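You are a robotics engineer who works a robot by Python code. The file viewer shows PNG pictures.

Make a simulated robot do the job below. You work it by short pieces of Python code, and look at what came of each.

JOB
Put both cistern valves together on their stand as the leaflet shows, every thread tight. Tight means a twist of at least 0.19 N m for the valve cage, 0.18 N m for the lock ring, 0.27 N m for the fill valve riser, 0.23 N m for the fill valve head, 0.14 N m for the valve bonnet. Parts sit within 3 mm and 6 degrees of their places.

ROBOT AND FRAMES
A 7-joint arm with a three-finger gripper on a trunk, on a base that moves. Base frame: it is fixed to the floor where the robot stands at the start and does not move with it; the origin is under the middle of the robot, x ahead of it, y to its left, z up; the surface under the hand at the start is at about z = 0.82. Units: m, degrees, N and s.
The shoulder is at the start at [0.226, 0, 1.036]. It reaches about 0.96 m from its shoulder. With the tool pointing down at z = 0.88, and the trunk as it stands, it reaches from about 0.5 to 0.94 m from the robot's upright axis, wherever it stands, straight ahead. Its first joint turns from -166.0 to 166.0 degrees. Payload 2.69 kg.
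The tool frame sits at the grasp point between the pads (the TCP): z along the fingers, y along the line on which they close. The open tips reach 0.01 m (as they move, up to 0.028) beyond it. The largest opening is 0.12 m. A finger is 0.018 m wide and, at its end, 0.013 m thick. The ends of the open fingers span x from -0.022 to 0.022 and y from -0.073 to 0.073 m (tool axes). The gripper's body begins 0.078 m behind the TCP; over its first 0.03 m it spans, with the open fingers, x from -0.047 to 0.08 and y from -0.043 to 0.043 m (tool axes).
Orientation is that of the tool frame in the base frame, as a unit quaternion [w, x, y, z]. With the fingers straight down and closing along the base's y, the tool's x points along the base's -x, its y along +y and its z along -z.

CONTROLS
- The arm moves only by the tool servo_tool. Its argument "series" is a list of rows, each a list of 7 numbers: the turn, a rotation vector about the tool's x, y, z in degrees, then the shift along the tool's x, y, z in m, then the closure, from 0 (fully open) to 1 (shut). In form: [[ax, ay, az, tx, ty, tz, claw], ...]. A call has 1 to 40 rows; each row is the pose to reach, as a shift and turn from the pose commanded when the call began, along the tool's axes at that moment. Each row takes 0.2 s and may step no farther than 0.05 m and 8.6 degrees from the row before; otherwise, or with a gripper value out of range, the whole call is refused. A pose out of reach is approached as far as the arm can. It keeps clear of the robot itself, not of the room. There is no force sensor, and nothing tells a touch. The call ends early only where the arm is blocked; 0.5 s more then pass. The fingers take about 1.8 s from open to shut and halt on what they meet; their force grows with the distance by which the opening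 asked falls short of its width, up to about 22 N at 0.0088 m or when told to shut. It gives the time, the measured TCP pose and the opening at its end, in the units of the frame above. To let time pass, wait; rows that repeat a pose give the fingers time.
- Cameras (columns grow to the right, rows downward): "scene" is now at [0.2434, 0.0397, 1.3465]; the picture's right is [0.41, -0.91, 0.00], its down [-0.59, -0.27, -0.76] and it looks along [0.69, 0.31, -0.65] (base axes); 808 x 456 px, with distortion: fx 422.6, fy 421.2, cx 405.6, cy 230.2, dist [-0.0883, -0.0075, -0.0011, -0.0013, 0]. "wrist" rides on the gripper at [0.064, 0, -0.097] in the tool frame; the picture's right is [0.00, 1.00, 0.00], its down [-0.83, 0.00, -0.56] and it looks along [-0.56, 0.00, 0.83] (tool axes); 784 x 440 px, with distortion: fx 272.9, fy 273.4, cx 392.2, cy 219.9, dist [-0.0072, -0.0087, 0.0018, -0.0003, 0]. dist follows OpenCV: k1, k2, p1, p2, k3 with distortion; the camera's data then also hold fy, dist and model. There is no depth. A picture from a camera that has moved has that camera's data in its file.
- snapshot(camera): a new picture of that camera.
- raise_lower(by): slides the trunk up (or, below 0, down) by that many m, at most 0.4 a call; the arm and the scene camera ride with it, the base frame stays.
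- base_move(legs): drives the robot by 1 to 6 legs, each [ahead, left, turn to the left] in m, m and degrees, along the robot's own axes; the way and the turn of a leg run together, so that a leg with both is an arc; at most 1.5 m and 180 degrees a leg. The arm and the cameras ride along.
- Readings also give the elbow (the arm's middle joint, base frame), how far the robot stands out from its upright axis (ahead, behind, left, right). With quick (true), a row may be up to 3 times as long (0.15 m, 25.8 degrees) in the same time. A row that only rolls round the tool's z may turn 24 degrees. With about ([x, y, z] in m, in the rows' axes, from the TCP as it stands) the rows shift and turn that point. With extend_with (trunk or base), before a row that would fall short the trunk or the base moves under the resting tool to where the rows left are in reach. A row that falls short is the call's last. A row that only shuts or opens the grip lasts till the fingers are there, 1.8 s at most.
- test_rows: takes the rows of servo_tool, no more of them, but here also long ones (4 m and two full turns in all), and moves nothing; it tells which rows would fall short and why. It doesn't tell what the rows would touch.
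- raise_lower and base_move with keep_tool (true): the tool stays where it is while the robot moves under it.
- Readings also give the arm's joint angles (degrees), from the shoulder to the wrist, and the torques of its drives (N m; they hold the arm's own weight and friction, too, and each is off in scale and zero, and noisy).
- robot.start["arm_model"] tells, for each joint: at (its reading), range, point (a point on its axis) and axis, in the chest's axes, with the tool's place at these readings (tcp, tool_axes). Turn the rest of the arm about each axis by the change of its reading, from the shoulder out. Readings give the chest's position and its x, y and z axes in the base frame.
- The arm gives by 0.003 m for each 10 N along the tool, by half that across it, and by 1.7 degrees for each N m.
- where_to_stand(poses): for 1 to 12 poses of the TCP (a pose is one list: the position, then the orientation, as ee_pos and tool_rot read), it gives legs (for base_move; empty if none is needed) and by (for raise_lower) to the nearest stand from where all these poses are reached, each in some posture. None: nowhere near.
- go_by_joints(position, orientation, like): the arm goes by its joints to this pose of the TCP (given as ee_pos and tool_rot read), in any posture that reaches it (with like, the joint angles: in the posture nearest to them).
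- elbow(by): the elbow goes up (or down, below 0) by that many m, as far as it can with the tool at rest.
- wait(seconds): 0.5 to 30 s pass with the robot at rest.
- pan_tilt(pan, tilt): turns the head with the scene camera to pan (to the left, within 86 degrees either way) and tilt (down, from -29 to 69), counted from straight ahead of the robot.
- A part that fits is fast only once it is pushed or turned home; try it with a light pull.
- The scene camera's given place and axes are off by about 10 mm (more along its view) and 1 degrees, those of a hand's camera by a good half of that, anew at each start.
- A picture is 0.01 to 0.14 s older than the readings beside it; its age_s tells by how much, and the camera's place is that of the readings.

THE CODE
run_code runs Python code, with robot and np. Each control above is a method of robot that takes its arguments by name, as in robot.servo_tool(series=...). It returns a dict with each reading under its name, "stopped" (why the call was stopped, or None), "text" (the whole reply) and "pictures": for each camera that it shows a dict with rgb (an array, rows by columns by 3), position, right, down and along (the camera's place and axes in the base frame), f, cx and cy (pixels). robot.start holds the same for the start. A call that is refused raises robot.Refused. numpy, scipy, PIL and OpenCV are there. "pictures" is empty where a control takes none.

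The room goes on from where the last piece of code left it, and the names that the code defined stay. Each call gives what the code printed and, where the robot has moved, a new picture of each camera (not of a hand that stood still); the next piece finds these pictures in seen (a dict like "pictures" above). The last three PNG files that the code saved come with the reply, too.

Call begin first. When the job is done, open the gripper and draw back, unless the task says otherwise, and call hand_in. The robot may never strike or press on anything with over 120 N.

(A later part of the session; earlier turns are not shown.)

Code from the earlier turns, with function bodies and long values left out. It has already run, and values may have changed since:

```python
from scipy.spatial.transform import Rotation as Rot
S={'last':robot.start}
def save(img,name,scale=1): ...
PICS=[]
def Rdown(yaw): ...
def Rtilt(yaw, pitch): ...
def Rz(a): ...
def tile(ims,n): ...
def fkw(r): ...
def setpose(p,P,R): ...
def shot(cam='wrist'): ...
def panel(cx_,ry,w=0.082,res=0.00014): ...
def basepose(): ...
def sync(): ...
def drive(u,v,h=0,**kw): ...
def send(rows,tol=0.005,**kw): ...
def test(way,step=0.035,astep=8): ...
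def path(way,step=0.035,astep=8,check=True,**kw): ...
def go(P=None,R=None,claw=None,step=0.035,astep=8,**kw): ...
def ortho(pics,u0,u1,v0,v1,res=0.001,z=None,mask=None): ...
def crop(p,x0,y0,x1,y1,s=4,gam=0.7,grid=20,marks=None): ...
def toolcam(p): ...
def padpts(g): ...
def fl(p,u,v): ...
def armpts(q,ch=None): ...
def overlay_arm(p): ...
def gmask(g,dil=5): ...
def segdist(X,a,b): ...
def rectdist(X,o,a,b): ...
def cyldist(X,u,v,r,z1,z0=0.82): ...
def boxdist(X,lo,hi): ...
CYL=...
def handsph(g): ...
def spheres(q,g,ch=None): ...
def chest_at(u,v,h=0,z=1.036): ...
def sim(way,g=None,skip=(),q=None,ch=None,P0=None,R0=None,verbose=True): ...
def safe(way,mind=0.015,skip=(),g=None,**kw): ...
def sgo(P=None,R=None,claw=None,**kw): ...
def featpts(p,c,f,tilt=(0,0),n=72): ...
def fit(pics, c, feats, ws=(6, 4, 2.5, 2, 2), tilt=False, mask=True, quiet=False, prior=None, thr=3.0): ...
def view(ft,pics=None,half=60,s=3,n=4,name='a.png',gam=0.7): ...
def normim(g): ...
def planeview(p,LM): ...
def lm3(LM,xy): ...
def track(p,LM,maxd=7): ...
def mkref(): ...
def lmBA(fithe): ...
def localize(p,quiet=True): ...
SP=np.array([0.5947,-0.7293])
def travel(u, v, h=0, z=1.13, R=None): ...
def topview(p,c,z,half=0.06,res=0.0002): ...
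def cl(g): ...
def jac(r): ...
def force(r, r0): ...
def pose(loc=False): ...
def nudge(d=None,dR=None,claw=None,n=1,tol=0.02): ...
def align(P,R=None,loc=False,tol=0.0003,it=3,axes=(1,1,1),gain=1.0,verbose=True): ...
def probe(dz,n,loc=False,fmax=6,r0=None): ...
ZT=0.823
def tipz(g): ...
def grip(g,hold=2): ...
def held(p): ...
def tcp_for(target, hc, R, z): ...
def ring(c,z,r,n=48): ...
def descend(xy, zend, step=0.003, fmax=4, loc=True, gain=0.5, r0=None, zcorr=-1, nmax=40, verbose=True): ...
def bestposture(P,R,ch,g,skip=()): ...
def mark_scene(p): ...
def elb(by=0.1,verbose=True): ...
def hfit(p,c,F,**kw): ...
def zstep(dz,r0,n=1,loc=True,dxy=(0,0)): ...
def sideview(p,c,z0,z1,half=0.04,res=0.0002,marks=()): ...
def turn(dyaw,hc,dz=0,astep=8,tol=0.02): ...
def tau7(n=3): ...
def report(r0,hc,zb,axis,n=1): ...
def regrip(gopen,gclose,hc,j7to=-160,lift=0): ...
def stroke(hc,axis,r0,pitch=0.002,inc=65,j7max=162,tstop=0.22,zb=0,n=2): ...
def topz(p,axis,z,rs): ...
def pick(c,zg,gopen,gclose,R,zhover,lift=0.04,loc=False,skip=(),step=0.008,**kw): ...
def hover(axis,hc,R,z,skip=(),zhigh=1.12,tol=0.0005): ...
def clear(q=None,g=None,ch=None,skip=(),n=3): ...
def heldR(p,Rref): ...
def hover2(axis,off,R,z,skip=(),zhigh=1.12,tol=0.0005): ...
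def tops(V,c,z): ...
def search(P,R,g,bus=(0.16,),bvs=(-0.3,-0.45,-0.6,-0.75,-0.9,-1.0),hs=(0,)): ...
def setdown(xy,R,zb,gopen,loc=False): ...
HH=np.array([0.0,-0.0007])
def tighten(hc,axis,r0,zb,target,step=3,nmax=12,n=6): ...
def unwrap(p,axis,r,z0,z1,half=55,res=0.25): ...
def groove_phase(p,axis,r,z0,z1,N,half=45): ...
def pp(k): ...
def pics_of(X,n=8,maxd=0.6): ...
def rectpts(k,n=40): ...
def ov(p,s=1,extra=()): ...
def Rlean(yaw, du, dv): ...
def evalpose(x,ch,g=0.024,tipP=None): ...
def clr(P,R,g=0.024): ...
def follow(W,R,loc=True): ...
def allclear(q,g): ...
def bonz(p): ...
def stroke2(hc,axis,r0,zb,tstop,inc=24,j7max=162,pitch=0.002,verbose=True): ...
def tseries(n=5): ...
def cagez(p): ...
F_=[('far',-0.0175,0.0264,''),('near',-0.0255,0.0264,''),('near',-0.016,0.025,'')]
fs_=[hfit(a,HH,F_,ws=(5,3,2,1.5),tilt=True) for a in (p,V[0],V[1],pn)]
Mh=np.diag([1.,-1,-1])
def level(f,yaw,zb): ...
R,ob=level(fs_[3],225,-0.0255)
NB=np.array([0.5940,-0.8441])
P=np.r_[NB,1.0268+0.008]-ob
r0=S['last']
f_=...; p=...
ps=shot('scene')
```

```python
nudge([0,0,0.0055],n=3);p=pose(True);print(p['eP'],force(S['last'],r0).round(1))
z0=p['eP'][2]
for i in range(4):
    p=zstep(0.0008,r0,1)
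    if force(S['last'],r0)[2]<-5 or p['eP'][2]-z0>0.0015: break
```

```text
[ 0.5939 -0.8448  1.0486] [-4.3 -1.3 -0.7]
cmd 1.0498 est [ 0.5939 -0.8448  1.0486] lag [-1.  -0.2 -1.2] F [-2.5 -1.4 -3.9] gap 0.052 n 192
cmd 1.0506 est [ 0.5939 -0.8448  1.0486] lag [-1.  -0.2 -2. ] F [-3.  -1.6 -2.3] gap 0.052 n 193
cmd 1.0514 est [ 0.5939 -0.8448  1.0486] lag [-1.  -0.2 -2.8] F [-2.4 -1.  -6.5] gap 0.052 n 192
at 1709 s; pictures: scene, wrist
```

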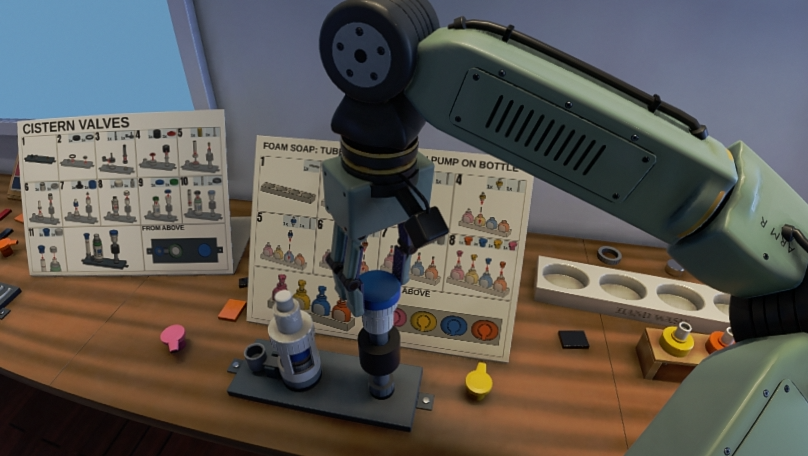

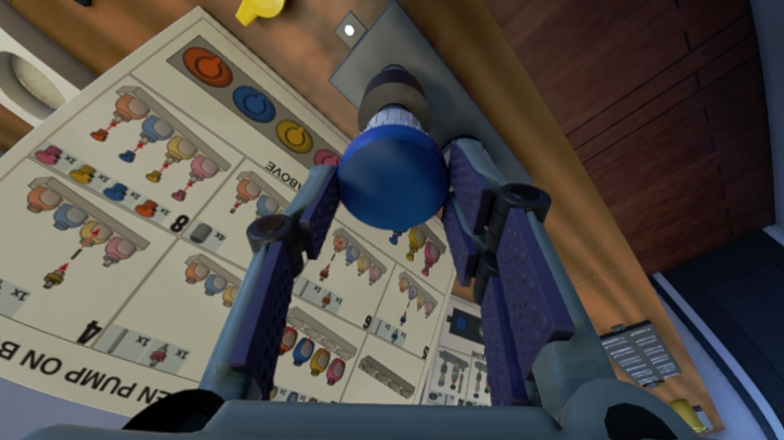

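```python
nudge([0,0,-0.0022]);grip(0.07);nudge([0,0,0.025],n=3)
R=Rdown(225);sgo(np.r_[NB,1.075],R,skip=('fill',));pa=pose(True)
fk0=fit([pa],NB,[('top',1.032,0.025,'z'),('near',1.0225,0.0264,'z')],ws=(2,2,1.5),prior=lambda x:(x[:2]-NB)*1e5)
grip(0.02);r0=S['last']
p=descend(NB,1.05,0.002,fmax=3,loc=True,gain=0.4,r0=r0)
for i in range(6):
    p=zstep(-0.002,r0,1)
    if force(S['last'],r0)[2]>27: break
nudge([0,0,0.028],n=4);grip(0.07);sgo(np.r_[NB,1.075],R,skip=('fill',));pb=pose(True)
fk1=fit([pb],NB,[('top',1.032,0.025,'z'),('near',1.0225,0.0264,'z')],ws=(2,2,1.5),prior=lambda x:(x[:2]-NB)*1e5)
save(tile([view(f,half=70,s=4,name=None) for f in (fk0,fk1)],2),'a.png')
```

```text
gap 0.0705
c [ 0.594  -0.8441] tilt  [('top', np.float64(1.0323), 0.025), ('near', np.float64(1.0206), 0.0264)] med px 0.26 n 102
gap 0.0195
z 1.0722 xy err [-1.1  0.3] lag [-1.5 -0.  -0.8] F [-0.2 -0.2  0.6] n 170
z 1.0701 xy err [-0.1  0.6] lag [-0.9  0.4 -0.9] F [-0.3 -0.3  0.7] n 169
z 1.0681 xy err [ 1.  -0.3] lag [ 0.2 -0.2 -0.9] F [-0.2  0.2 -0.7] n 168
z 1.0649 xy err [-0.2  0.6] lag [-0.6  0.5 -2.1] F [-0.1 -0.   0.2] n 166
z 1.0640 xy err [-0.2  0.5] lag [-0.8  0.7 -1. ] F [-0.1 -0.1  0.8] n 165
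z 1.0612 xy err [0.9 0.3] lag [ 0.2  0.6 -1.8] F [ 0.1  0.1 -0.8] n 165
z 1.0592 xy err [0.9 0.2] lag [ 0.6  0.7 -1.8] F [ 0.1 -0.1 -0.2] n 162
z 1.0591 xy err [0.5 0.2] lag [0.6 0.8 0.1] F [1.8 0.3 5.5] n 163
contact
cmd 1.0570 est [ 0.5944 -0.8441  1.059 ] lag [0.5 0.6 2. ] F [ 2.5  2.2 10.7] gap 0.0195 n 163
cmd 1.0550 est [ 0.5943 -0.8441  1.0588] lag [0.4 0.6 3.8] F [ 2.9  1.1 16. ] gap 0.0195 n 163
cmd 1.0530 est [ 0.5943 -0.8441  1.0588] lag [0.4 0.6 5.8] F [ 3.1  2.7 17.8] gap 0.0195 n 163
cmd 1.0510 est [ 0.5942 -0.8442  1.0587] lag [0.3 0.5 7.7] F [ 3.4  2.7 23.3] gap 0.0195 n 163
cmd 1.0490 est [ 0.5941 -0.8441  1.0586] lag [0.2 0.6 9.6] F [ 3.8  0.5 30. ] gap 0.0195 n 163
gap 0.0696
c [ 0.594  -0.8441] tilt  [('top', np.float64(1.0322), 0.025), ('near', np.float64(1.0207), 0.0264)] med px 0.27 n 103
at 1723 s; pictures: scene, wrist, a.png
```

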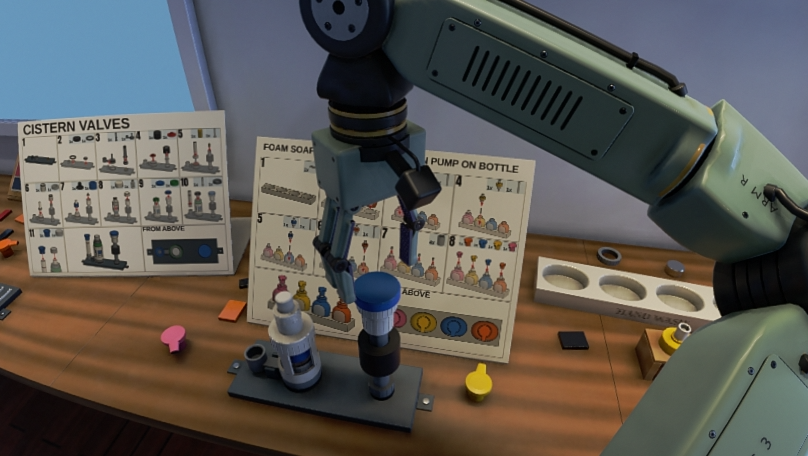

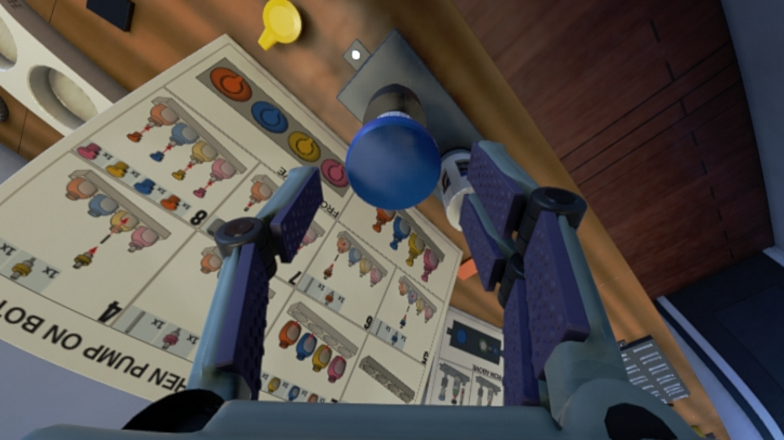

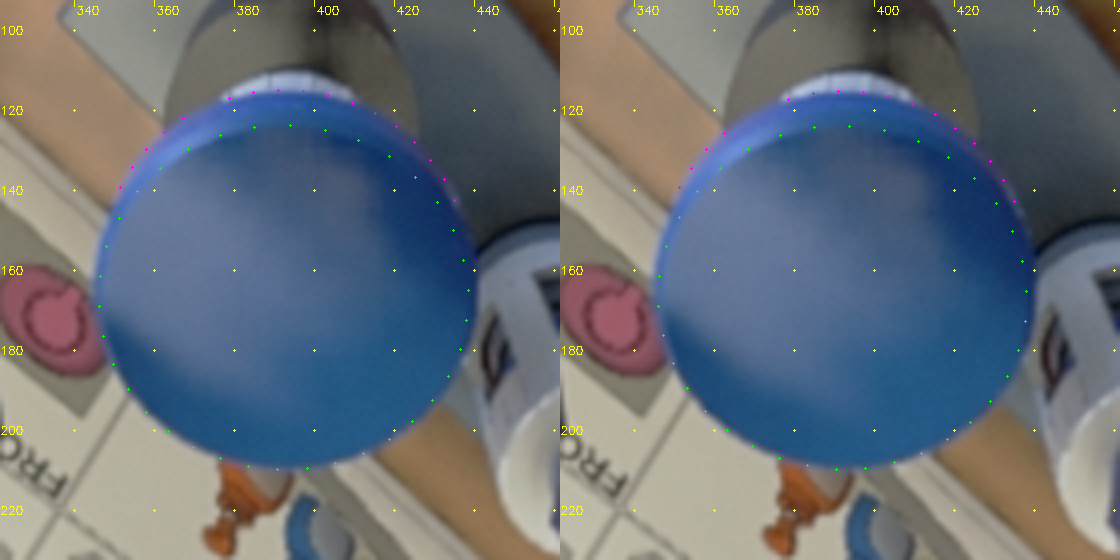

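```python
def tipz(g):
    L=0.06;return 0.0275-L*(1-np.sqrt(1-((g/2-0.016)/L)**2))
CYL['fill']=(0.594,-0.844,0.027,1.033)
travel(0.03,-1.42,R=Rdown(180))
S['last']=robot.pan_tilt(pan=12,tilt=42)
GR=np.array([0.592,-1.333]);V=[]
for P,yaw in (([0.60,-1.333,0.97],180),([0.58,-1.35,0.93],225),([0.58,-1.32,0.93],135),([0.57,-1.333,0.90],180)):
    sgo(P,Rdown(yaw),cl(0.075),tol=0.008);V.append(pose())
fgr=fit(V,GR,[('top',0.841,0.026,'zr'),('top',0.841,0.0165,'zr'),('near',0.823,0.026,'r')],ws=(8,5,3,2,2))
view(fgr,half=55,s=4,n=4)
```

```text
t 1729.9 P [ 0.6124 -1.3333  1.1287] yaw -179.7 zax [-0.005 -0.002 -1.   ] gap 0.0696 stop None
   j [48.1, 120.4, -57.8, 104.0, 129.7, -109.0, 70.1] tau [0.39, 12.34, 7.96, -4.14, 0.41, 0.0, 0.08] base [ 0.032 -1.425] -1.1 elb [ 0.476 -1.637  1.228] trunk [-0.605, 0.008]
c [ 0.5913 -1.3328] tilt  [('top', np.float64(0.8402), np.float64(0.0258)), ('top', np.float64(0.8389), np.float64(0.0165)), ('near', 0.823, np.float64(0.0257))] med px 0.27 n 718
at 1739 s; pictures: scene, wrist, a.png
```

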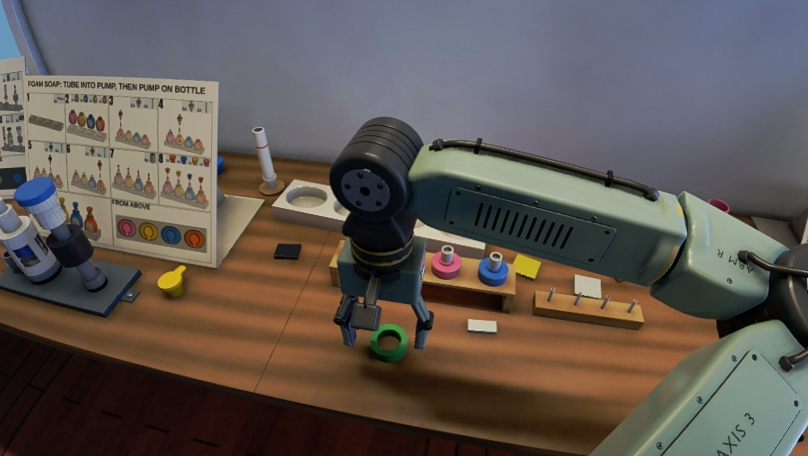

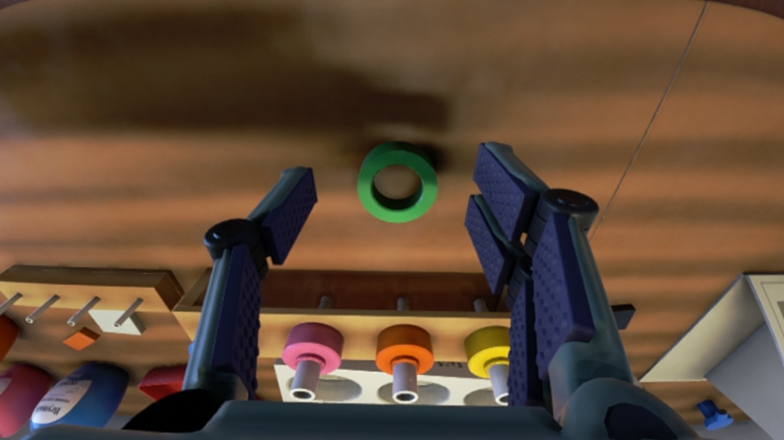

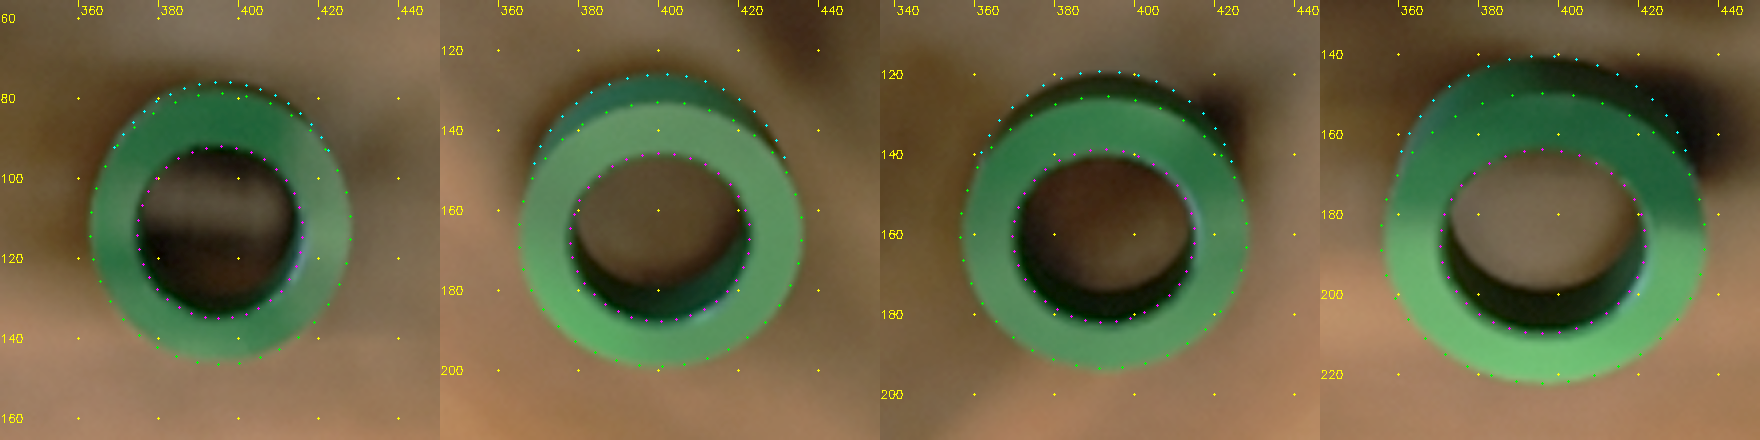

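```python
R=Rdown(180);c=tcp_for(fgr['c'],HH,R,0)[:2]
p0,p=pick(c,0.8535,0.07,0.043,R,0.885,tol=0.008)
zbG=ZT-p0['eP'][2]
FG=[('top',zbG+0.017,0.0258,'z'),('top',zbG+0.016,0.0165,'z'),('near',zbG,0.0257,'')]
hg=hfit(p,HH,FG,ws=(4,3,2,2))
travel(0.03,-0.85,R=Rdown(180))
S['last']=robot.pan_tilt(pan=12,tilt=36)
V=[]
for yaw in (160,215):
    R=Rdown(yaw);P=np.r_[SP-R[:2,0]*0.045,1.035]
    safe([([P[0],P[1],1.08],R,None),(P,None,None)],skip=('flush',),tol=0.008);V.append(pose(True))
fnk=fit(V,SP,[('top',0.975,0.0152,'r'),('top',0.940,0.0279,'z')],ws=(3,2,2));view(fnk,half=70,s=4)
hg=hfit(V,HH,FG,ws=(3,2,2));view(hg,half=75,s=4,name='b.png')
```

```text
z 0.8536 xy err [1.3 0. ] lag [ 1.5 -1.  -0. ] F [-0.4 -0.3  1.1] n None
gap 0.0511
grasp z [ 0.5927 -1.3335  0.8536] gap 0.0511
c [ 0.0007 -0.0006] tilt  [('top', np.float64(-0.0143), 0.0258), ('top', np.float64(-0.0148), 0.0165), ('near', np.float64(-0.0306), 0.0257)] med px 0.25 n 174
t 1754.4 P [ 0.6124 -0.765   1.1307] yaw -179.9 zax [-0.001  0.004 -1.   ] gap 0.0511 stop None
   j [44.3, 114.6, -54.5, 103.7, 125.7, -114.4, 74.2] tau [0.63, 12.35, 8.69, -3.37, 0.34, 0.14, 0.09] base [ 0.028 -0.85 ] -0.8 elb [ 0.499 -1.063  1.201] trunk [-0.607, 0.006]
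c [ 0.5945 -0.7292] tilt  [('top', 0.975, np.float64(0.0148)), ('top', np.float64(0.9387), 0.0279)] med px 0.35 n 280
c [ 0.0005 -0.0007] tilt  [('top', np.float64(-0.0145), 0.0258), ('top', np.float64(-0.0154), 0.0165), ('near', np.float64(-0.0306), 0.0257)] med px 0.20 n 354
at 1760 s; pictures: scene, wrist, a.png, b.png
```

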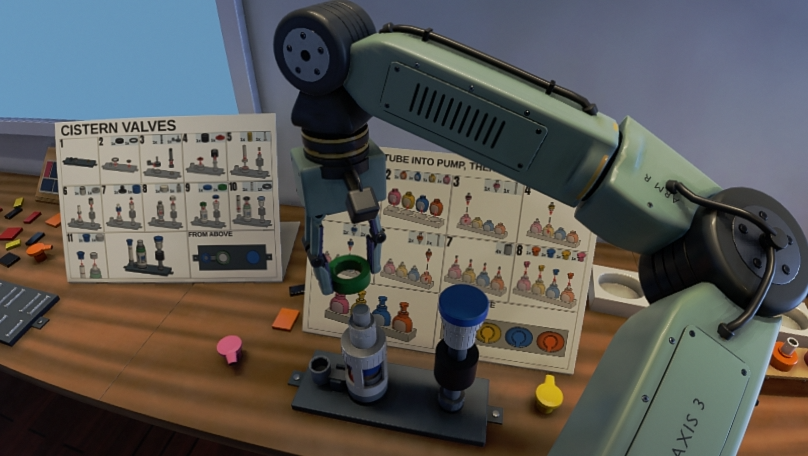

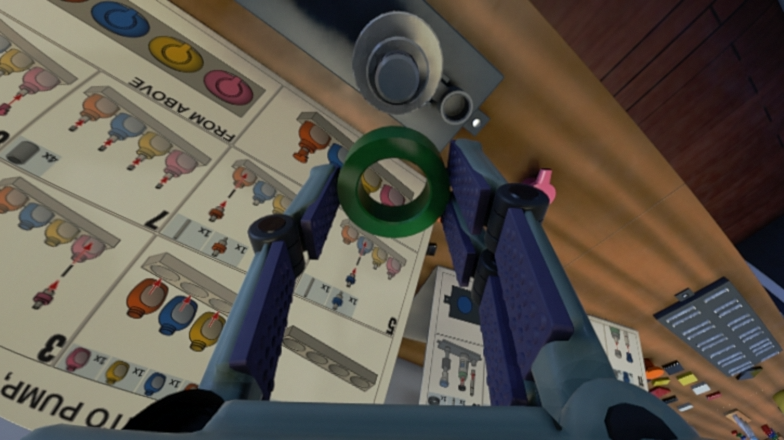

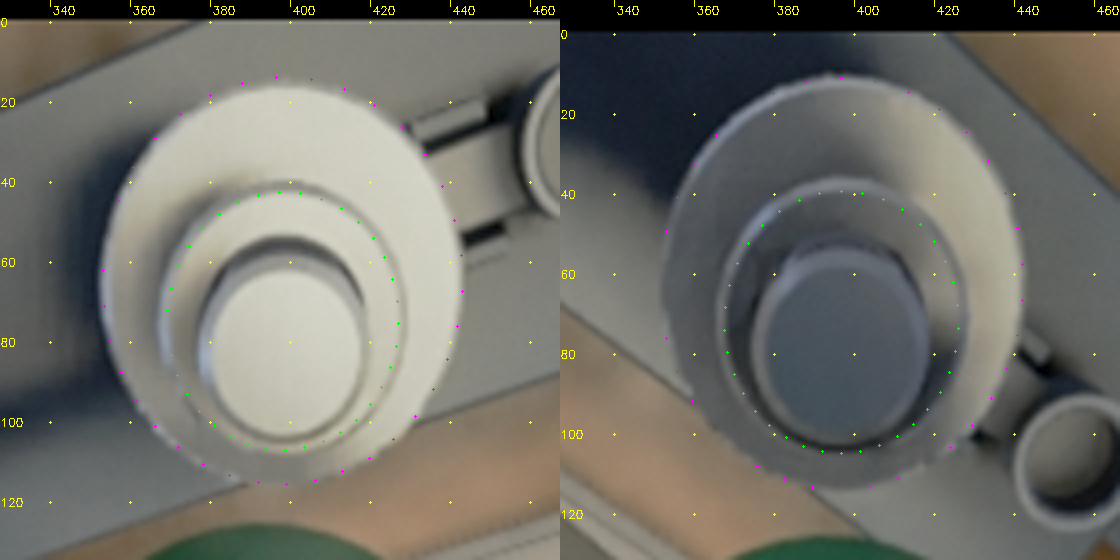

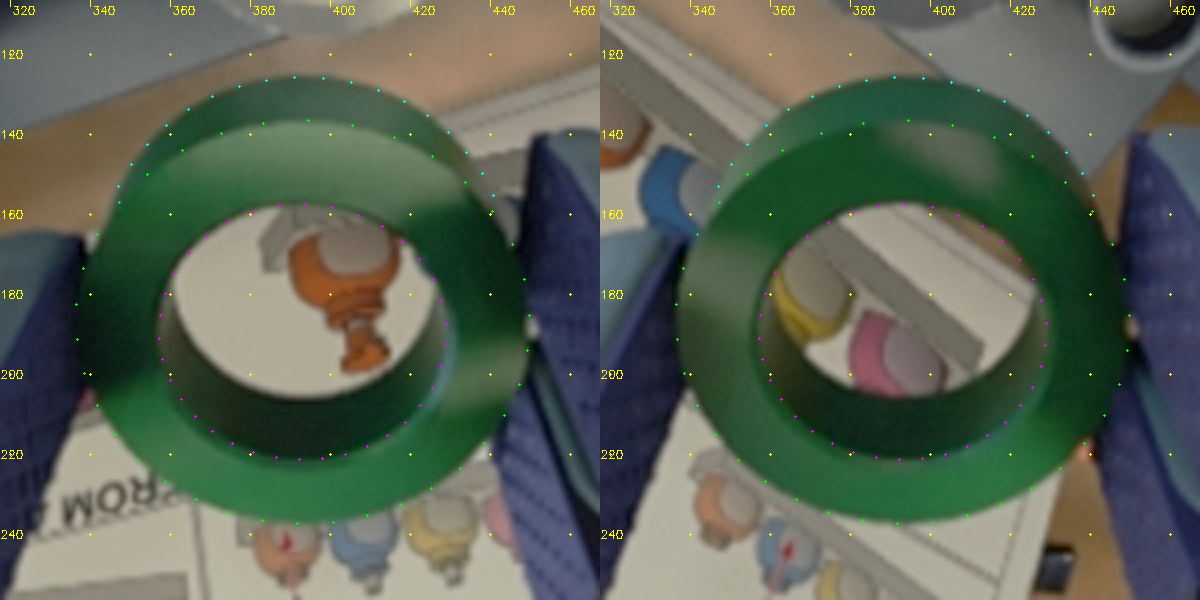

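```python
NK=np.array([0.5946,-0.7292]);HG=hg['c'].copy()
P=tcp_for(NK,HG,R,1.035);go(P,step=0.015);go([P[0],P[1],0.981-zbG],step=0.012)
p=align(np.r_[P[:2],0.980-zbG],R,loc=True,gain=0.6,it=3,tol=0.0004)
r0=S['last']
p=descend(P[:2],0.968-zbG,0.0015,fmax=4,loc=True,gain=0.5,r0=r0)
if p['eP'][2]+zbG<0.969:
    p=descend(P[:2],0.944-zbG,0.004,fmax=5,loc=True,gain=0.3,r0=r0)
if p['eP'][2]+zbG<0.945:
    p=descend(P[:2],0.934-zbG,0.001,fmax=5,loc=True,gain=0.2,r0=r0)
print('bottom',p['eP'][2]+zbG)
```

```text
align err [ 0.74  0.3  -1.26] 0.06 nloc 132
  align err [-0.14  0.22  0.42] 0.08 nloc 131
  align err [-0.01  0.22 -0.57] 0.08 nloc 131
  align err [-0.03  0.21 -0.59] 0.08 nloc 131
z 1.0090 xy err [-1.  -0.4] lag [-1.4 -1.  -0.2] F [-0.  -0.2  1.1] n 132
z 1.0077 xy err [-0.9 -0.4] lag [-1.8 -1.1 -0. ] F [-0.2 -0.5  2.2] n 130
z 1.0066 xy err [-0.  -0.3] lag [-1.3 -1.3  0.4] F [-0.3 -0.4  0.6] n 128
z 1.0045 xy err [ 0.  -0.2] lag [-1.3 -1.3 -0.2] F [-0.1 -0.3  1.1] n 127
z 1.0034 xy err [-0.3  0.7] lag [-1.7 -0.5  0.2] F [-0.3 -0.7  1.3] n 126
z 1.0023 xy err [0.2 0.5] lag [-1.3 -0.3  0.5] F [-2.5 -1.5  2. ] n 125
z 1.0010 xy err [0.  0.5] lag [-1.4 -0.1  0.8] F [-1.  -0.9  1.9] n 123
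z 0.9987 xy err [ 0.2 -0.5] lag [-1.1 -0.9 -0. ] F [-0.1  0.   0.8] n 121
z 0.9947 xy err [ 0.3 -0.4] lag [-1.  -0.9 -0.1] F [-0.2 -0.2  0.9] n 118
z 0.9911 xy err [0.  0.2] lag [-1.2 -0.4  0.4] F [-0.4 -0.6  1.8] n 118
z 0.9873 xy err [-0.1  0. ] lag [-1.3 -0.6  0.6] F [-0.1 -0.5  1.5] n 117
z 0.9819 xy err [-0.1 -0. ] lag [-1.3 -0.6 -0.8] F [ 0.2 -0.4 -0.1] n 113
z 0.9790 xy err [-0.1  0.1] lag [-1.4 -0.5  0.3] F [-0.2 -0.4  1. ] n 109
z 0.9746 xy err [ 0.1 -0. ] lag [-1.2 -0.6 -0.1] F [-0.4 -0.6  0.1] n 106
z 0.9741 xy err [0. 0.] lag [-1.2 -0.5  0.4] F [ 0.6 -0.1  0.9] n 106
z 0.9741 xy err [0.1 0.1] lag [-1.2 -0.5  1.3] F [-0.1 -0.3  3.6] n 107
z 0.9741 xy err [0.1 0. ] lag [-1.2 -0.5  2.3] F [-0.1 -0.6  7.6] n 107
contact
bottom 0.9434976089798812
at 1772 s; pictures: scene, wrist
```

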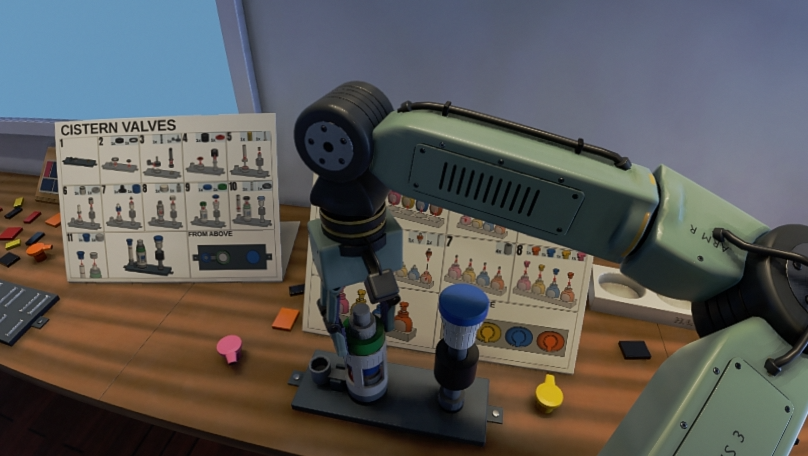

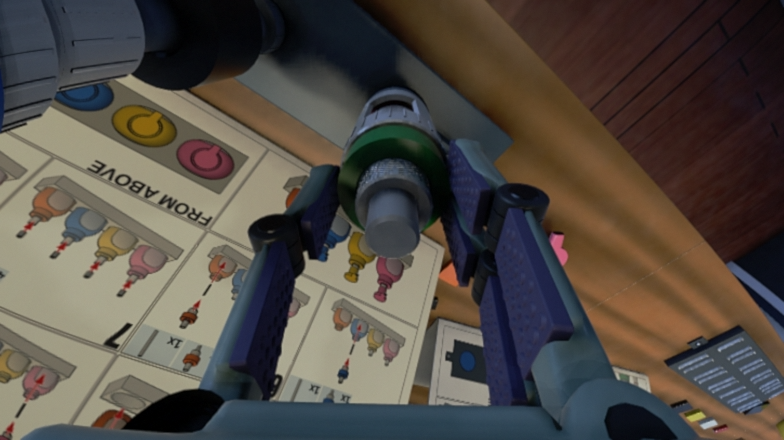

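```python
psA=shot('scene');pa=p
for i in range(5):
    p=zstep(-0.001,r0,1)
    if force(S['last'],r0)[2]>16: break
psB=shot('scene')
save(tile([crop(a,325,295,405,405,8,0.6) for a in (psA,psB)],2),'a.png')
save(tile([crop(a,322,80,462,260,5,0.6) for a in (pa,p)],2),'b.png')
```

```text
cmd 0.9707 est [ 0.5955 -0.7295  0.9741] lag [-1.2 -0.5  3.3] F [ 0.2 -0.4  5.6] gap 0.0511 n 107
cmd 0.9697 est [ 0.5954 -0.7294  0.9741] lag [-1.2 -0.4  4.3] F [ 0.5 -2.4 12.1] gap 0.0511 n 106
cmd 0.9687 est [ 0.5954 -0.7294  0.974 ] lag [-1.3 -0.4  5.3] F [ 0.1 -1.5 14.5] gap 0.0511 n 106
cmd 0.9677 est [ 0.595  -0.7294  0.9722] lag [-1.7 -0.4  4.5] F [ 2.  -2.9 14.3] gap 0.0511 n 105
cmd 0.9667 est [ 0.5951 -0.7295  0.9719] lag [-1.6 -0.5  5.2] F [ 0.8 -1.8 14.1] gap 0.0511 n 103
at 1774 s; pictures: scene, wrist, a.png, b.png
```

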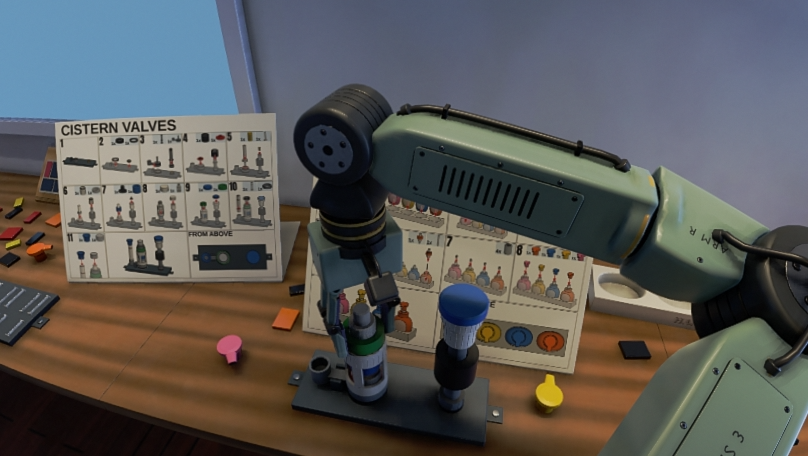

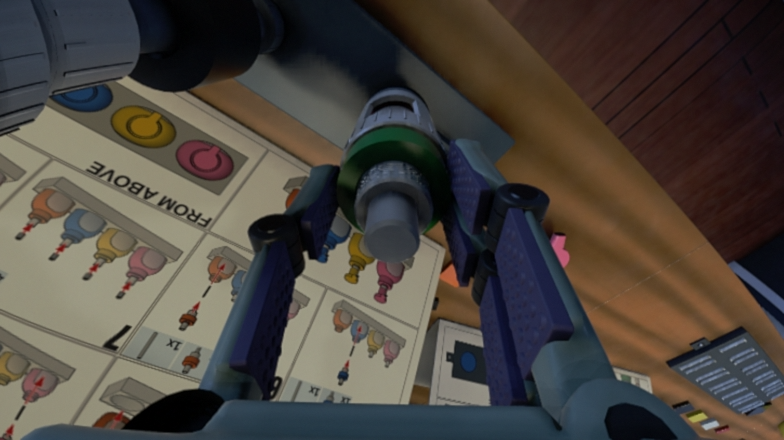

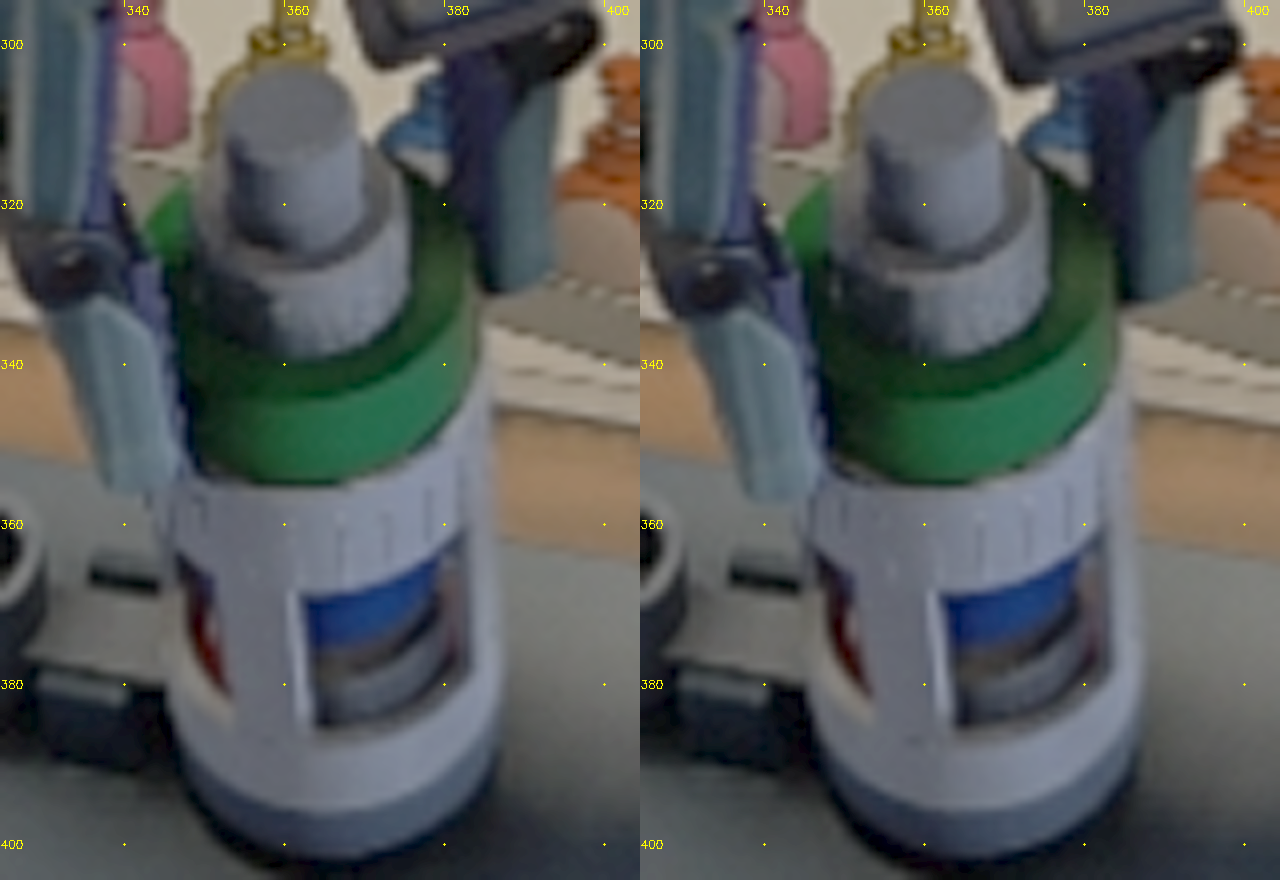

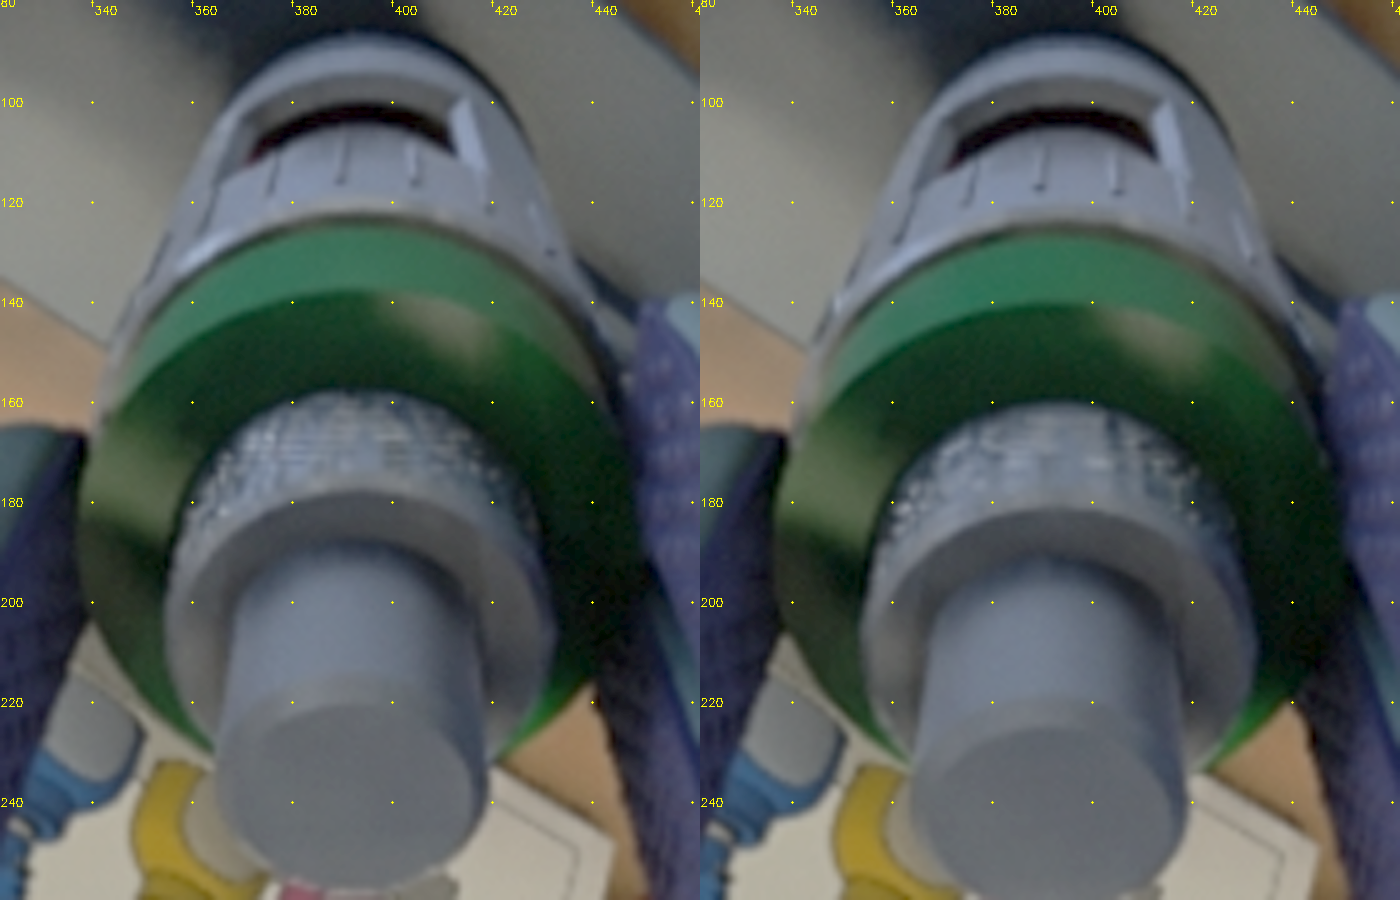

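```python
nudge([0,0,0.005],n=2);grip(0.07);go([S['P'][0],S['P'][1],1.04],step=0.02)
V=[]
for yaw,pit,o,z in ((180,25,0.07,1.0),(150,25,0.07,1.0)):
    R_=Rtilt(yaw,pit);P_=np.r_[NK+Rdown(yaw)[:2,0]*o,z]
    safe([([P_[0],P_[1],1.04],R_,None),(P_,None,None)],tol=0.008,mind=0.008);V.append(pose(True))
print([v['nloc'] for v in V])
save(tile([sideview(v,NK+(v['position'][:2]-NK)/np.linalg.norm(v['position'][:2]-NK)*0.026,0.915,0.985,0.035,0.00012) for v in V],2),'a.png')
fg_=fit(V,NK,[('top',0.9575,0.0258,'z'),('near',0.941,0.0258,'z'),('top',0.975,0.0152,'z')],ws=(3,2,1.5));view(fg_,half=70,s=5,name='b.png')
```

```text
gap 0.0703
[111, 134]
c [ 0.5945 -0.7288] tilt  [('top', np.float64(0.9592), 0.0258), ('near', np.float64(0.9415), 0.0258), ('top', np.float64(0.9734), 0.0152)] med px 0.23 n 311
at 1781 s; pictures: scene, wrist, a.png, b.png
```

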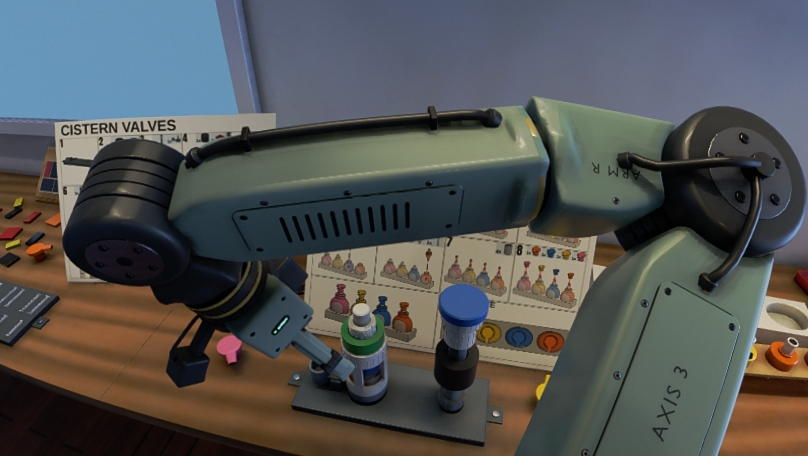

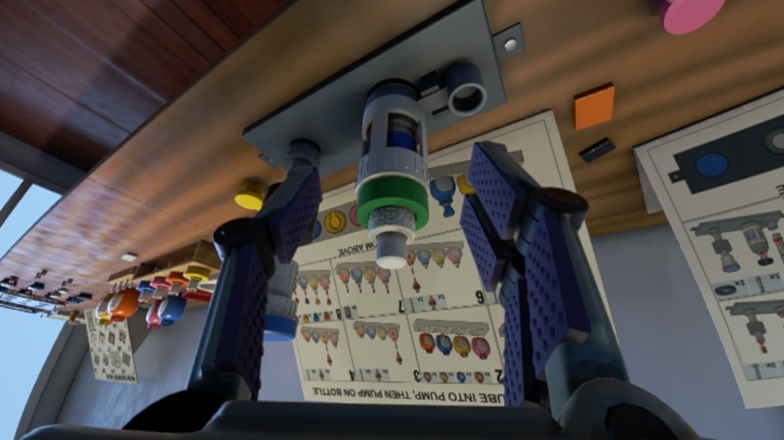

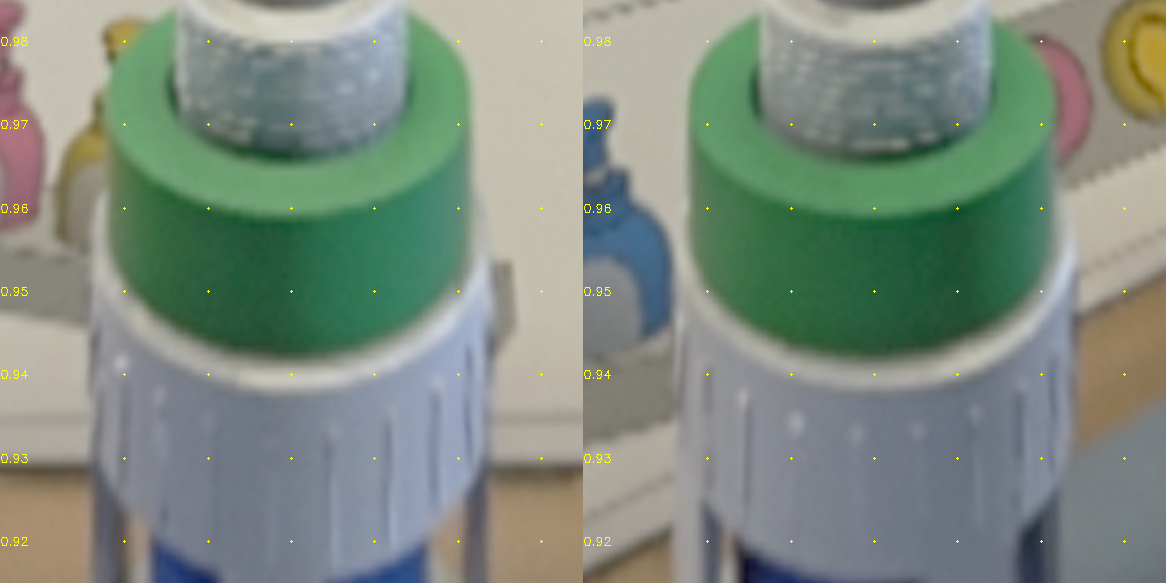

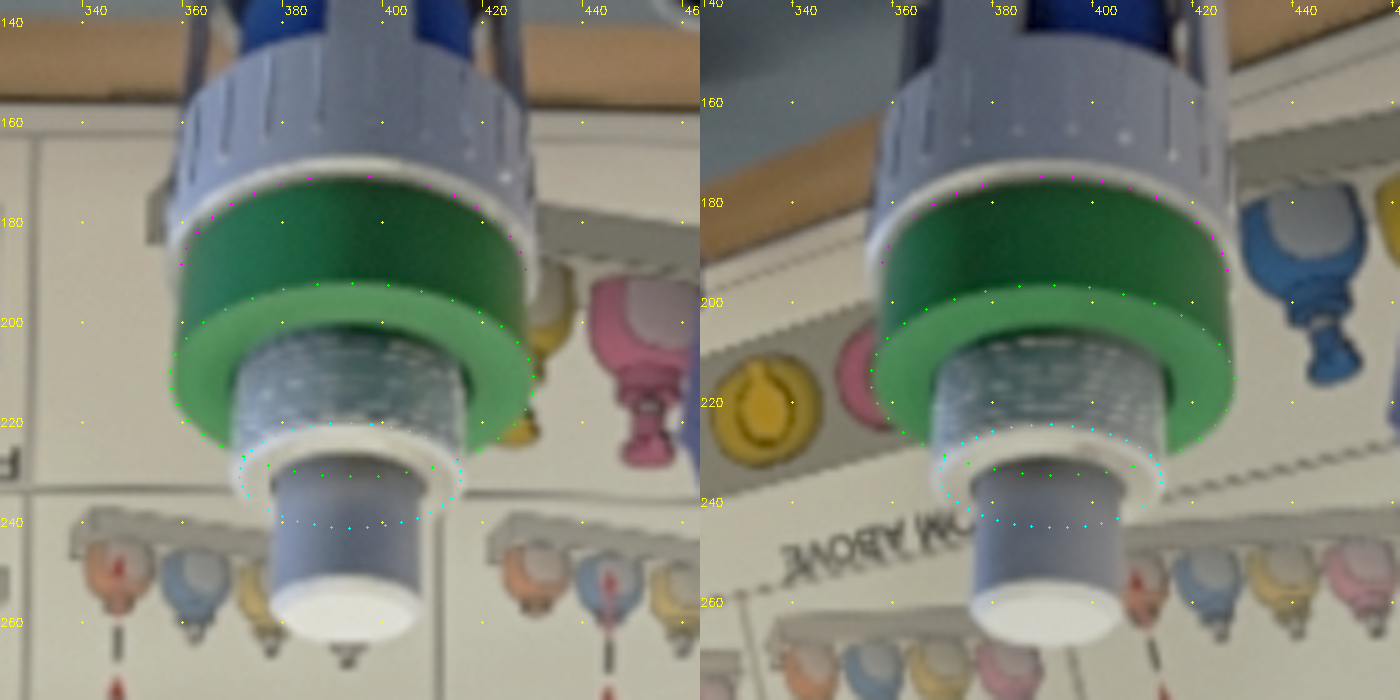

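```python
safe([([S['P'][0],S['P'][1],1.06],None,None),([0.58,-0.73,1.12],Rdown(180),None)],tol=0.008,mind=0.008)
CYL['flushcage']=(SP[0],SP[1],0.029,0.96)
LOCK=np.array([0.9681,-1.2188])
for yaw,du in ((180,0),(180,-3),(180,-5),(225,-3),(200,-4)):
    print('yaw',yaw,du);search(np.r_[LOCK,0.85],Rlean(yaw,du,0),0.06,bus=(0.14,),bvs=(-1.3,-1.4))
PP=np.array([0.91,-1.018])
o=pics_of(np.r_[PP,0.9],8,0.7);print([(round(a[0],2),a[1]) for a in o])
save(tile([crop(PICS[i],uv[0]-100,uv[1]-100,uv[0]+100,uv[1]+100,2,0.6) for d,i,uv in o],4),'a.png')
```

```text
yaw 180 0
0.14 -1.3 0 [0.005, 0.005, 0.005, 0.005] ([(0.005, 'wall', 'hand'), (0.036, 'wash', 'fing')], array([  19.,  124., -134.,   77.,  139.,  -64.,   32.]))
0.14 -1.4 0 [0.005, 0.005, 0.005, 0.005] ([(0.005, 'wall', 'hand'), (0.036, 'wash', 'fing')], array([   4.,  124., -143.,   70.,  146.,  -64.,   35.]))
yaw 180 -3
0.14 -1.3 0 [0.01, 0.01, 0.01, 0.01] ([(0.01, 'wall', 'hand'), (0.036, 'wash', 'fing')], array([  22.,  124., -131.,   80.,  134.,  -62.,   36.]))
0.14 -1.4 0 [0.01, 0.01, 0.01, 0.01] ([(0.01, 'wall', 'hand'), (0.036, 'wash', 'fing')], array([   7.,  124., -138.,   74.,  140.,  -62.,   40.]))
yaw 180 -5
0.14 -1.3 0 [0.013, 0.013, 0.013, 0.013] ([(0.013, 'wall', 'hand'), (0.036, 'wash', 'fing')], array([  23.,  124., -128.,   82.,  130.,  -60.,   38.]))
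0.14 -1.4 0 [0.013, 0.013, 0.013, 0.013] ([(0.013, 'wall', 'hand'), (0.036, 'wash', 'fing')], array([   9.,  124., -135.,   76.,  136.,  -61.,   43.]))
yaw 225 -3
0.14 -1.3 0 [0.013, 0.013, 0.013, 0.013] ([(0.013, 'wall', 'hand'), (0.014, 'wash', 'fing')], array([  22.,  124., -131.,   80.,  134.,  -62.,   -9.]))
0.14 -1.4 0 [0.013, 0.013, 0.013, 0.013] ([(0.013, 'wall', 'hand'), (0.014, 'wash', 'fing')], array([   7.,  124., -138.,   74.,  140.,  -62.,   -5.]))
yaw 200 -4
0.14 -1.3 0 [0.014, 0.014, 0.014, 0.014] ([(0.014, 'wall', 'hand'), (0.025, 'wash', 'fing')], array([  22.,  124., -129.,   81.,  132.,  -61.,   17.]))
0.14 -1.4 0 [0.014, 0.014, 0.014, 0.014] ([(0.014, 'wall', 'hand'), (0.025, 'wash', 'fing')], array([   8.,  124., -136.,   75.,  138.,  -61.,   21.]))
[(np.float64(0.16), 615), (np.float64(0.16), 603), (np.float64(0.25), 602), (np.float64(0.35), 56), (np.float64(0.35), 189), (np.float64(0.37), 57), (np.float64(0.4), 186), (np.float64(0.41), 58)]
at 1783 s; pictures: scene, wrist, a.png
```

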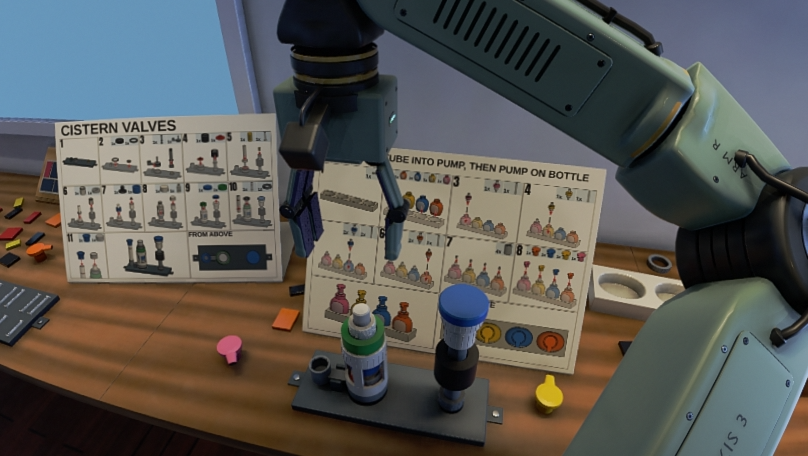

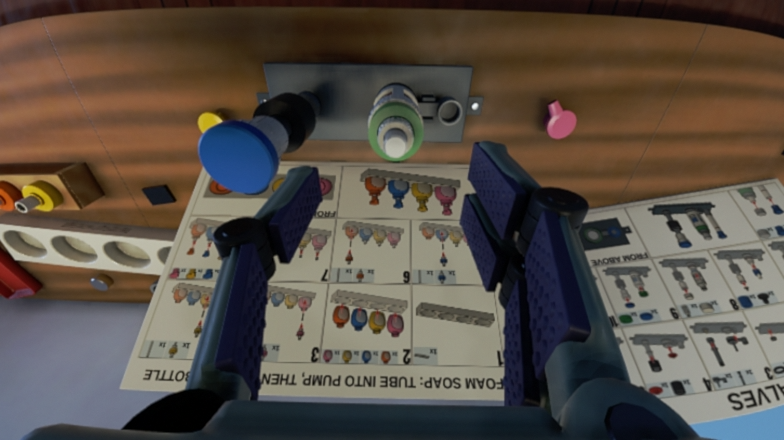

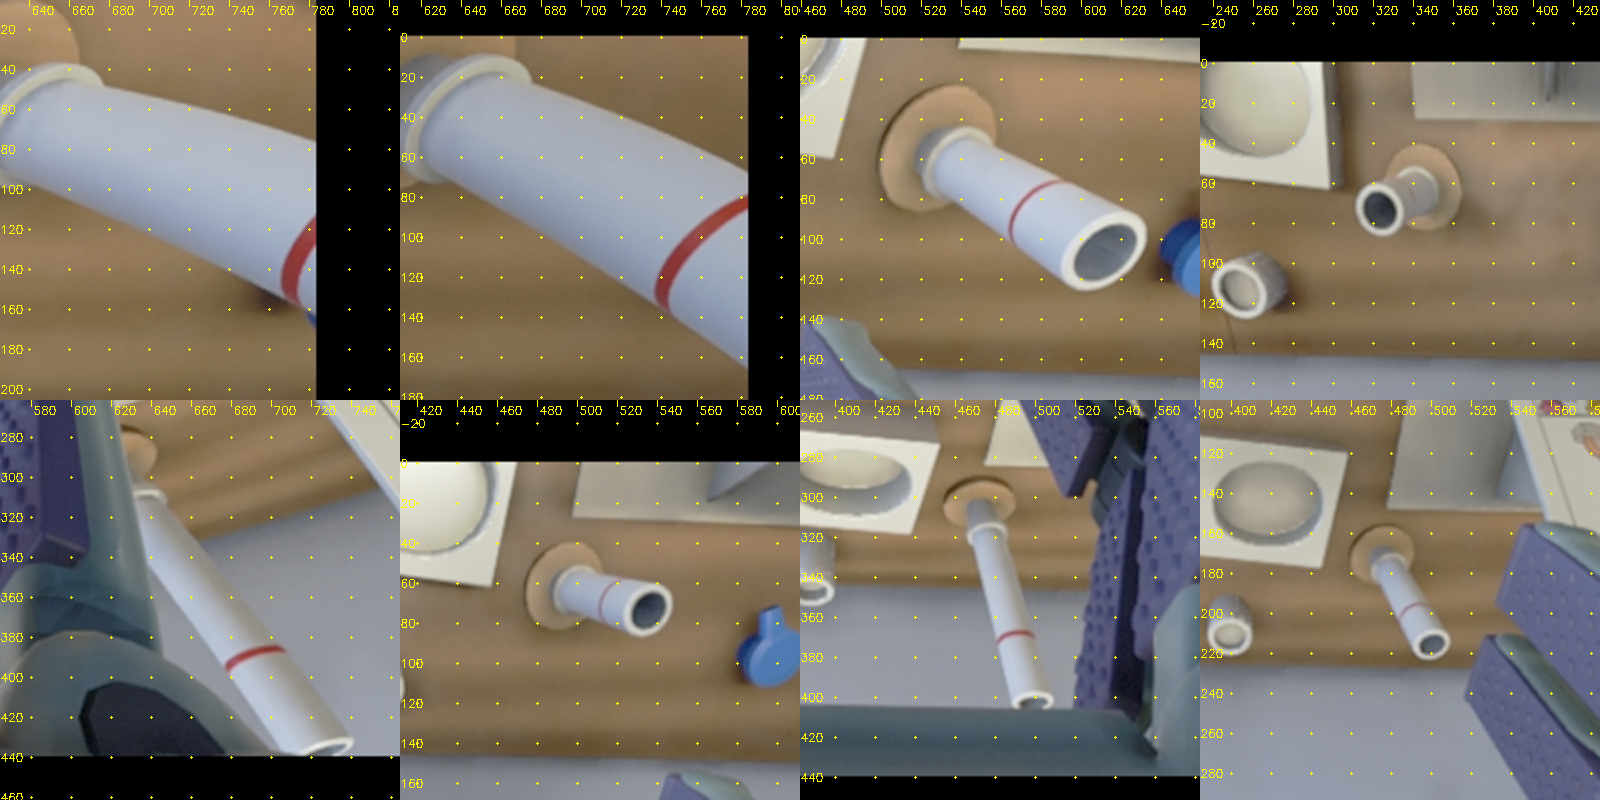

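```python
travel(0.14,-1.32,R=Rdown(180))
S['last']=robot.pan_tilt(pan=12,tilt=32)
R=Rlean(180,-4,0);V=[]
sgo([0.90,-1.22,1.05],R,cl(0.062),tol=0.008)
sgo([0.935,LOCK[1],0.93],R,tol=0.008);V.append(pose())
sgo([0.955,LOCK[1],0.89],R,tol=0.008,mind=0.012);V.append(pose())
flk=fit(V,LOCK,[('top',0.8335,0.0226,'z'),('top',0.8335,0.016,'zr'),('near',0.823,0.0226,'')],ws=(5,3,2,2));view(flk,half=60,s=5);print(clear())
```

```text
t 1788.2 P [ 0.7218 -1.2241  1.1321] yaw 180.0 zax [ 0.001  0.002 -1.   ] gap 0.0703 stop None
   j [42.8, 113.6, -53.7, 104.4, 125.3, -115.2, 76.7] tau [0.44, 13.8, 8.1, -3.3, 0.36, -0.03, 0.09] base [ 0.144 -1.321] -1.1 elb [ 0.622 -1.527  1.192] trunk [-0.608, 0.005]
c [ 0.9677 -1.2186] tilt  [('top', np.float64(0.8332), 0.0226), ('top', np.float64(0.8324), np.float64(0.016)), ('near', 0.823, 0.0226)] med px 0.39 n 355
[(0.026, 'wall', 'hand'), (0.03, 'wash', 'fing'), (0.115, 'rack', 'elbow')]
at 1794 s; pictures: scene, wrist, a.png
```

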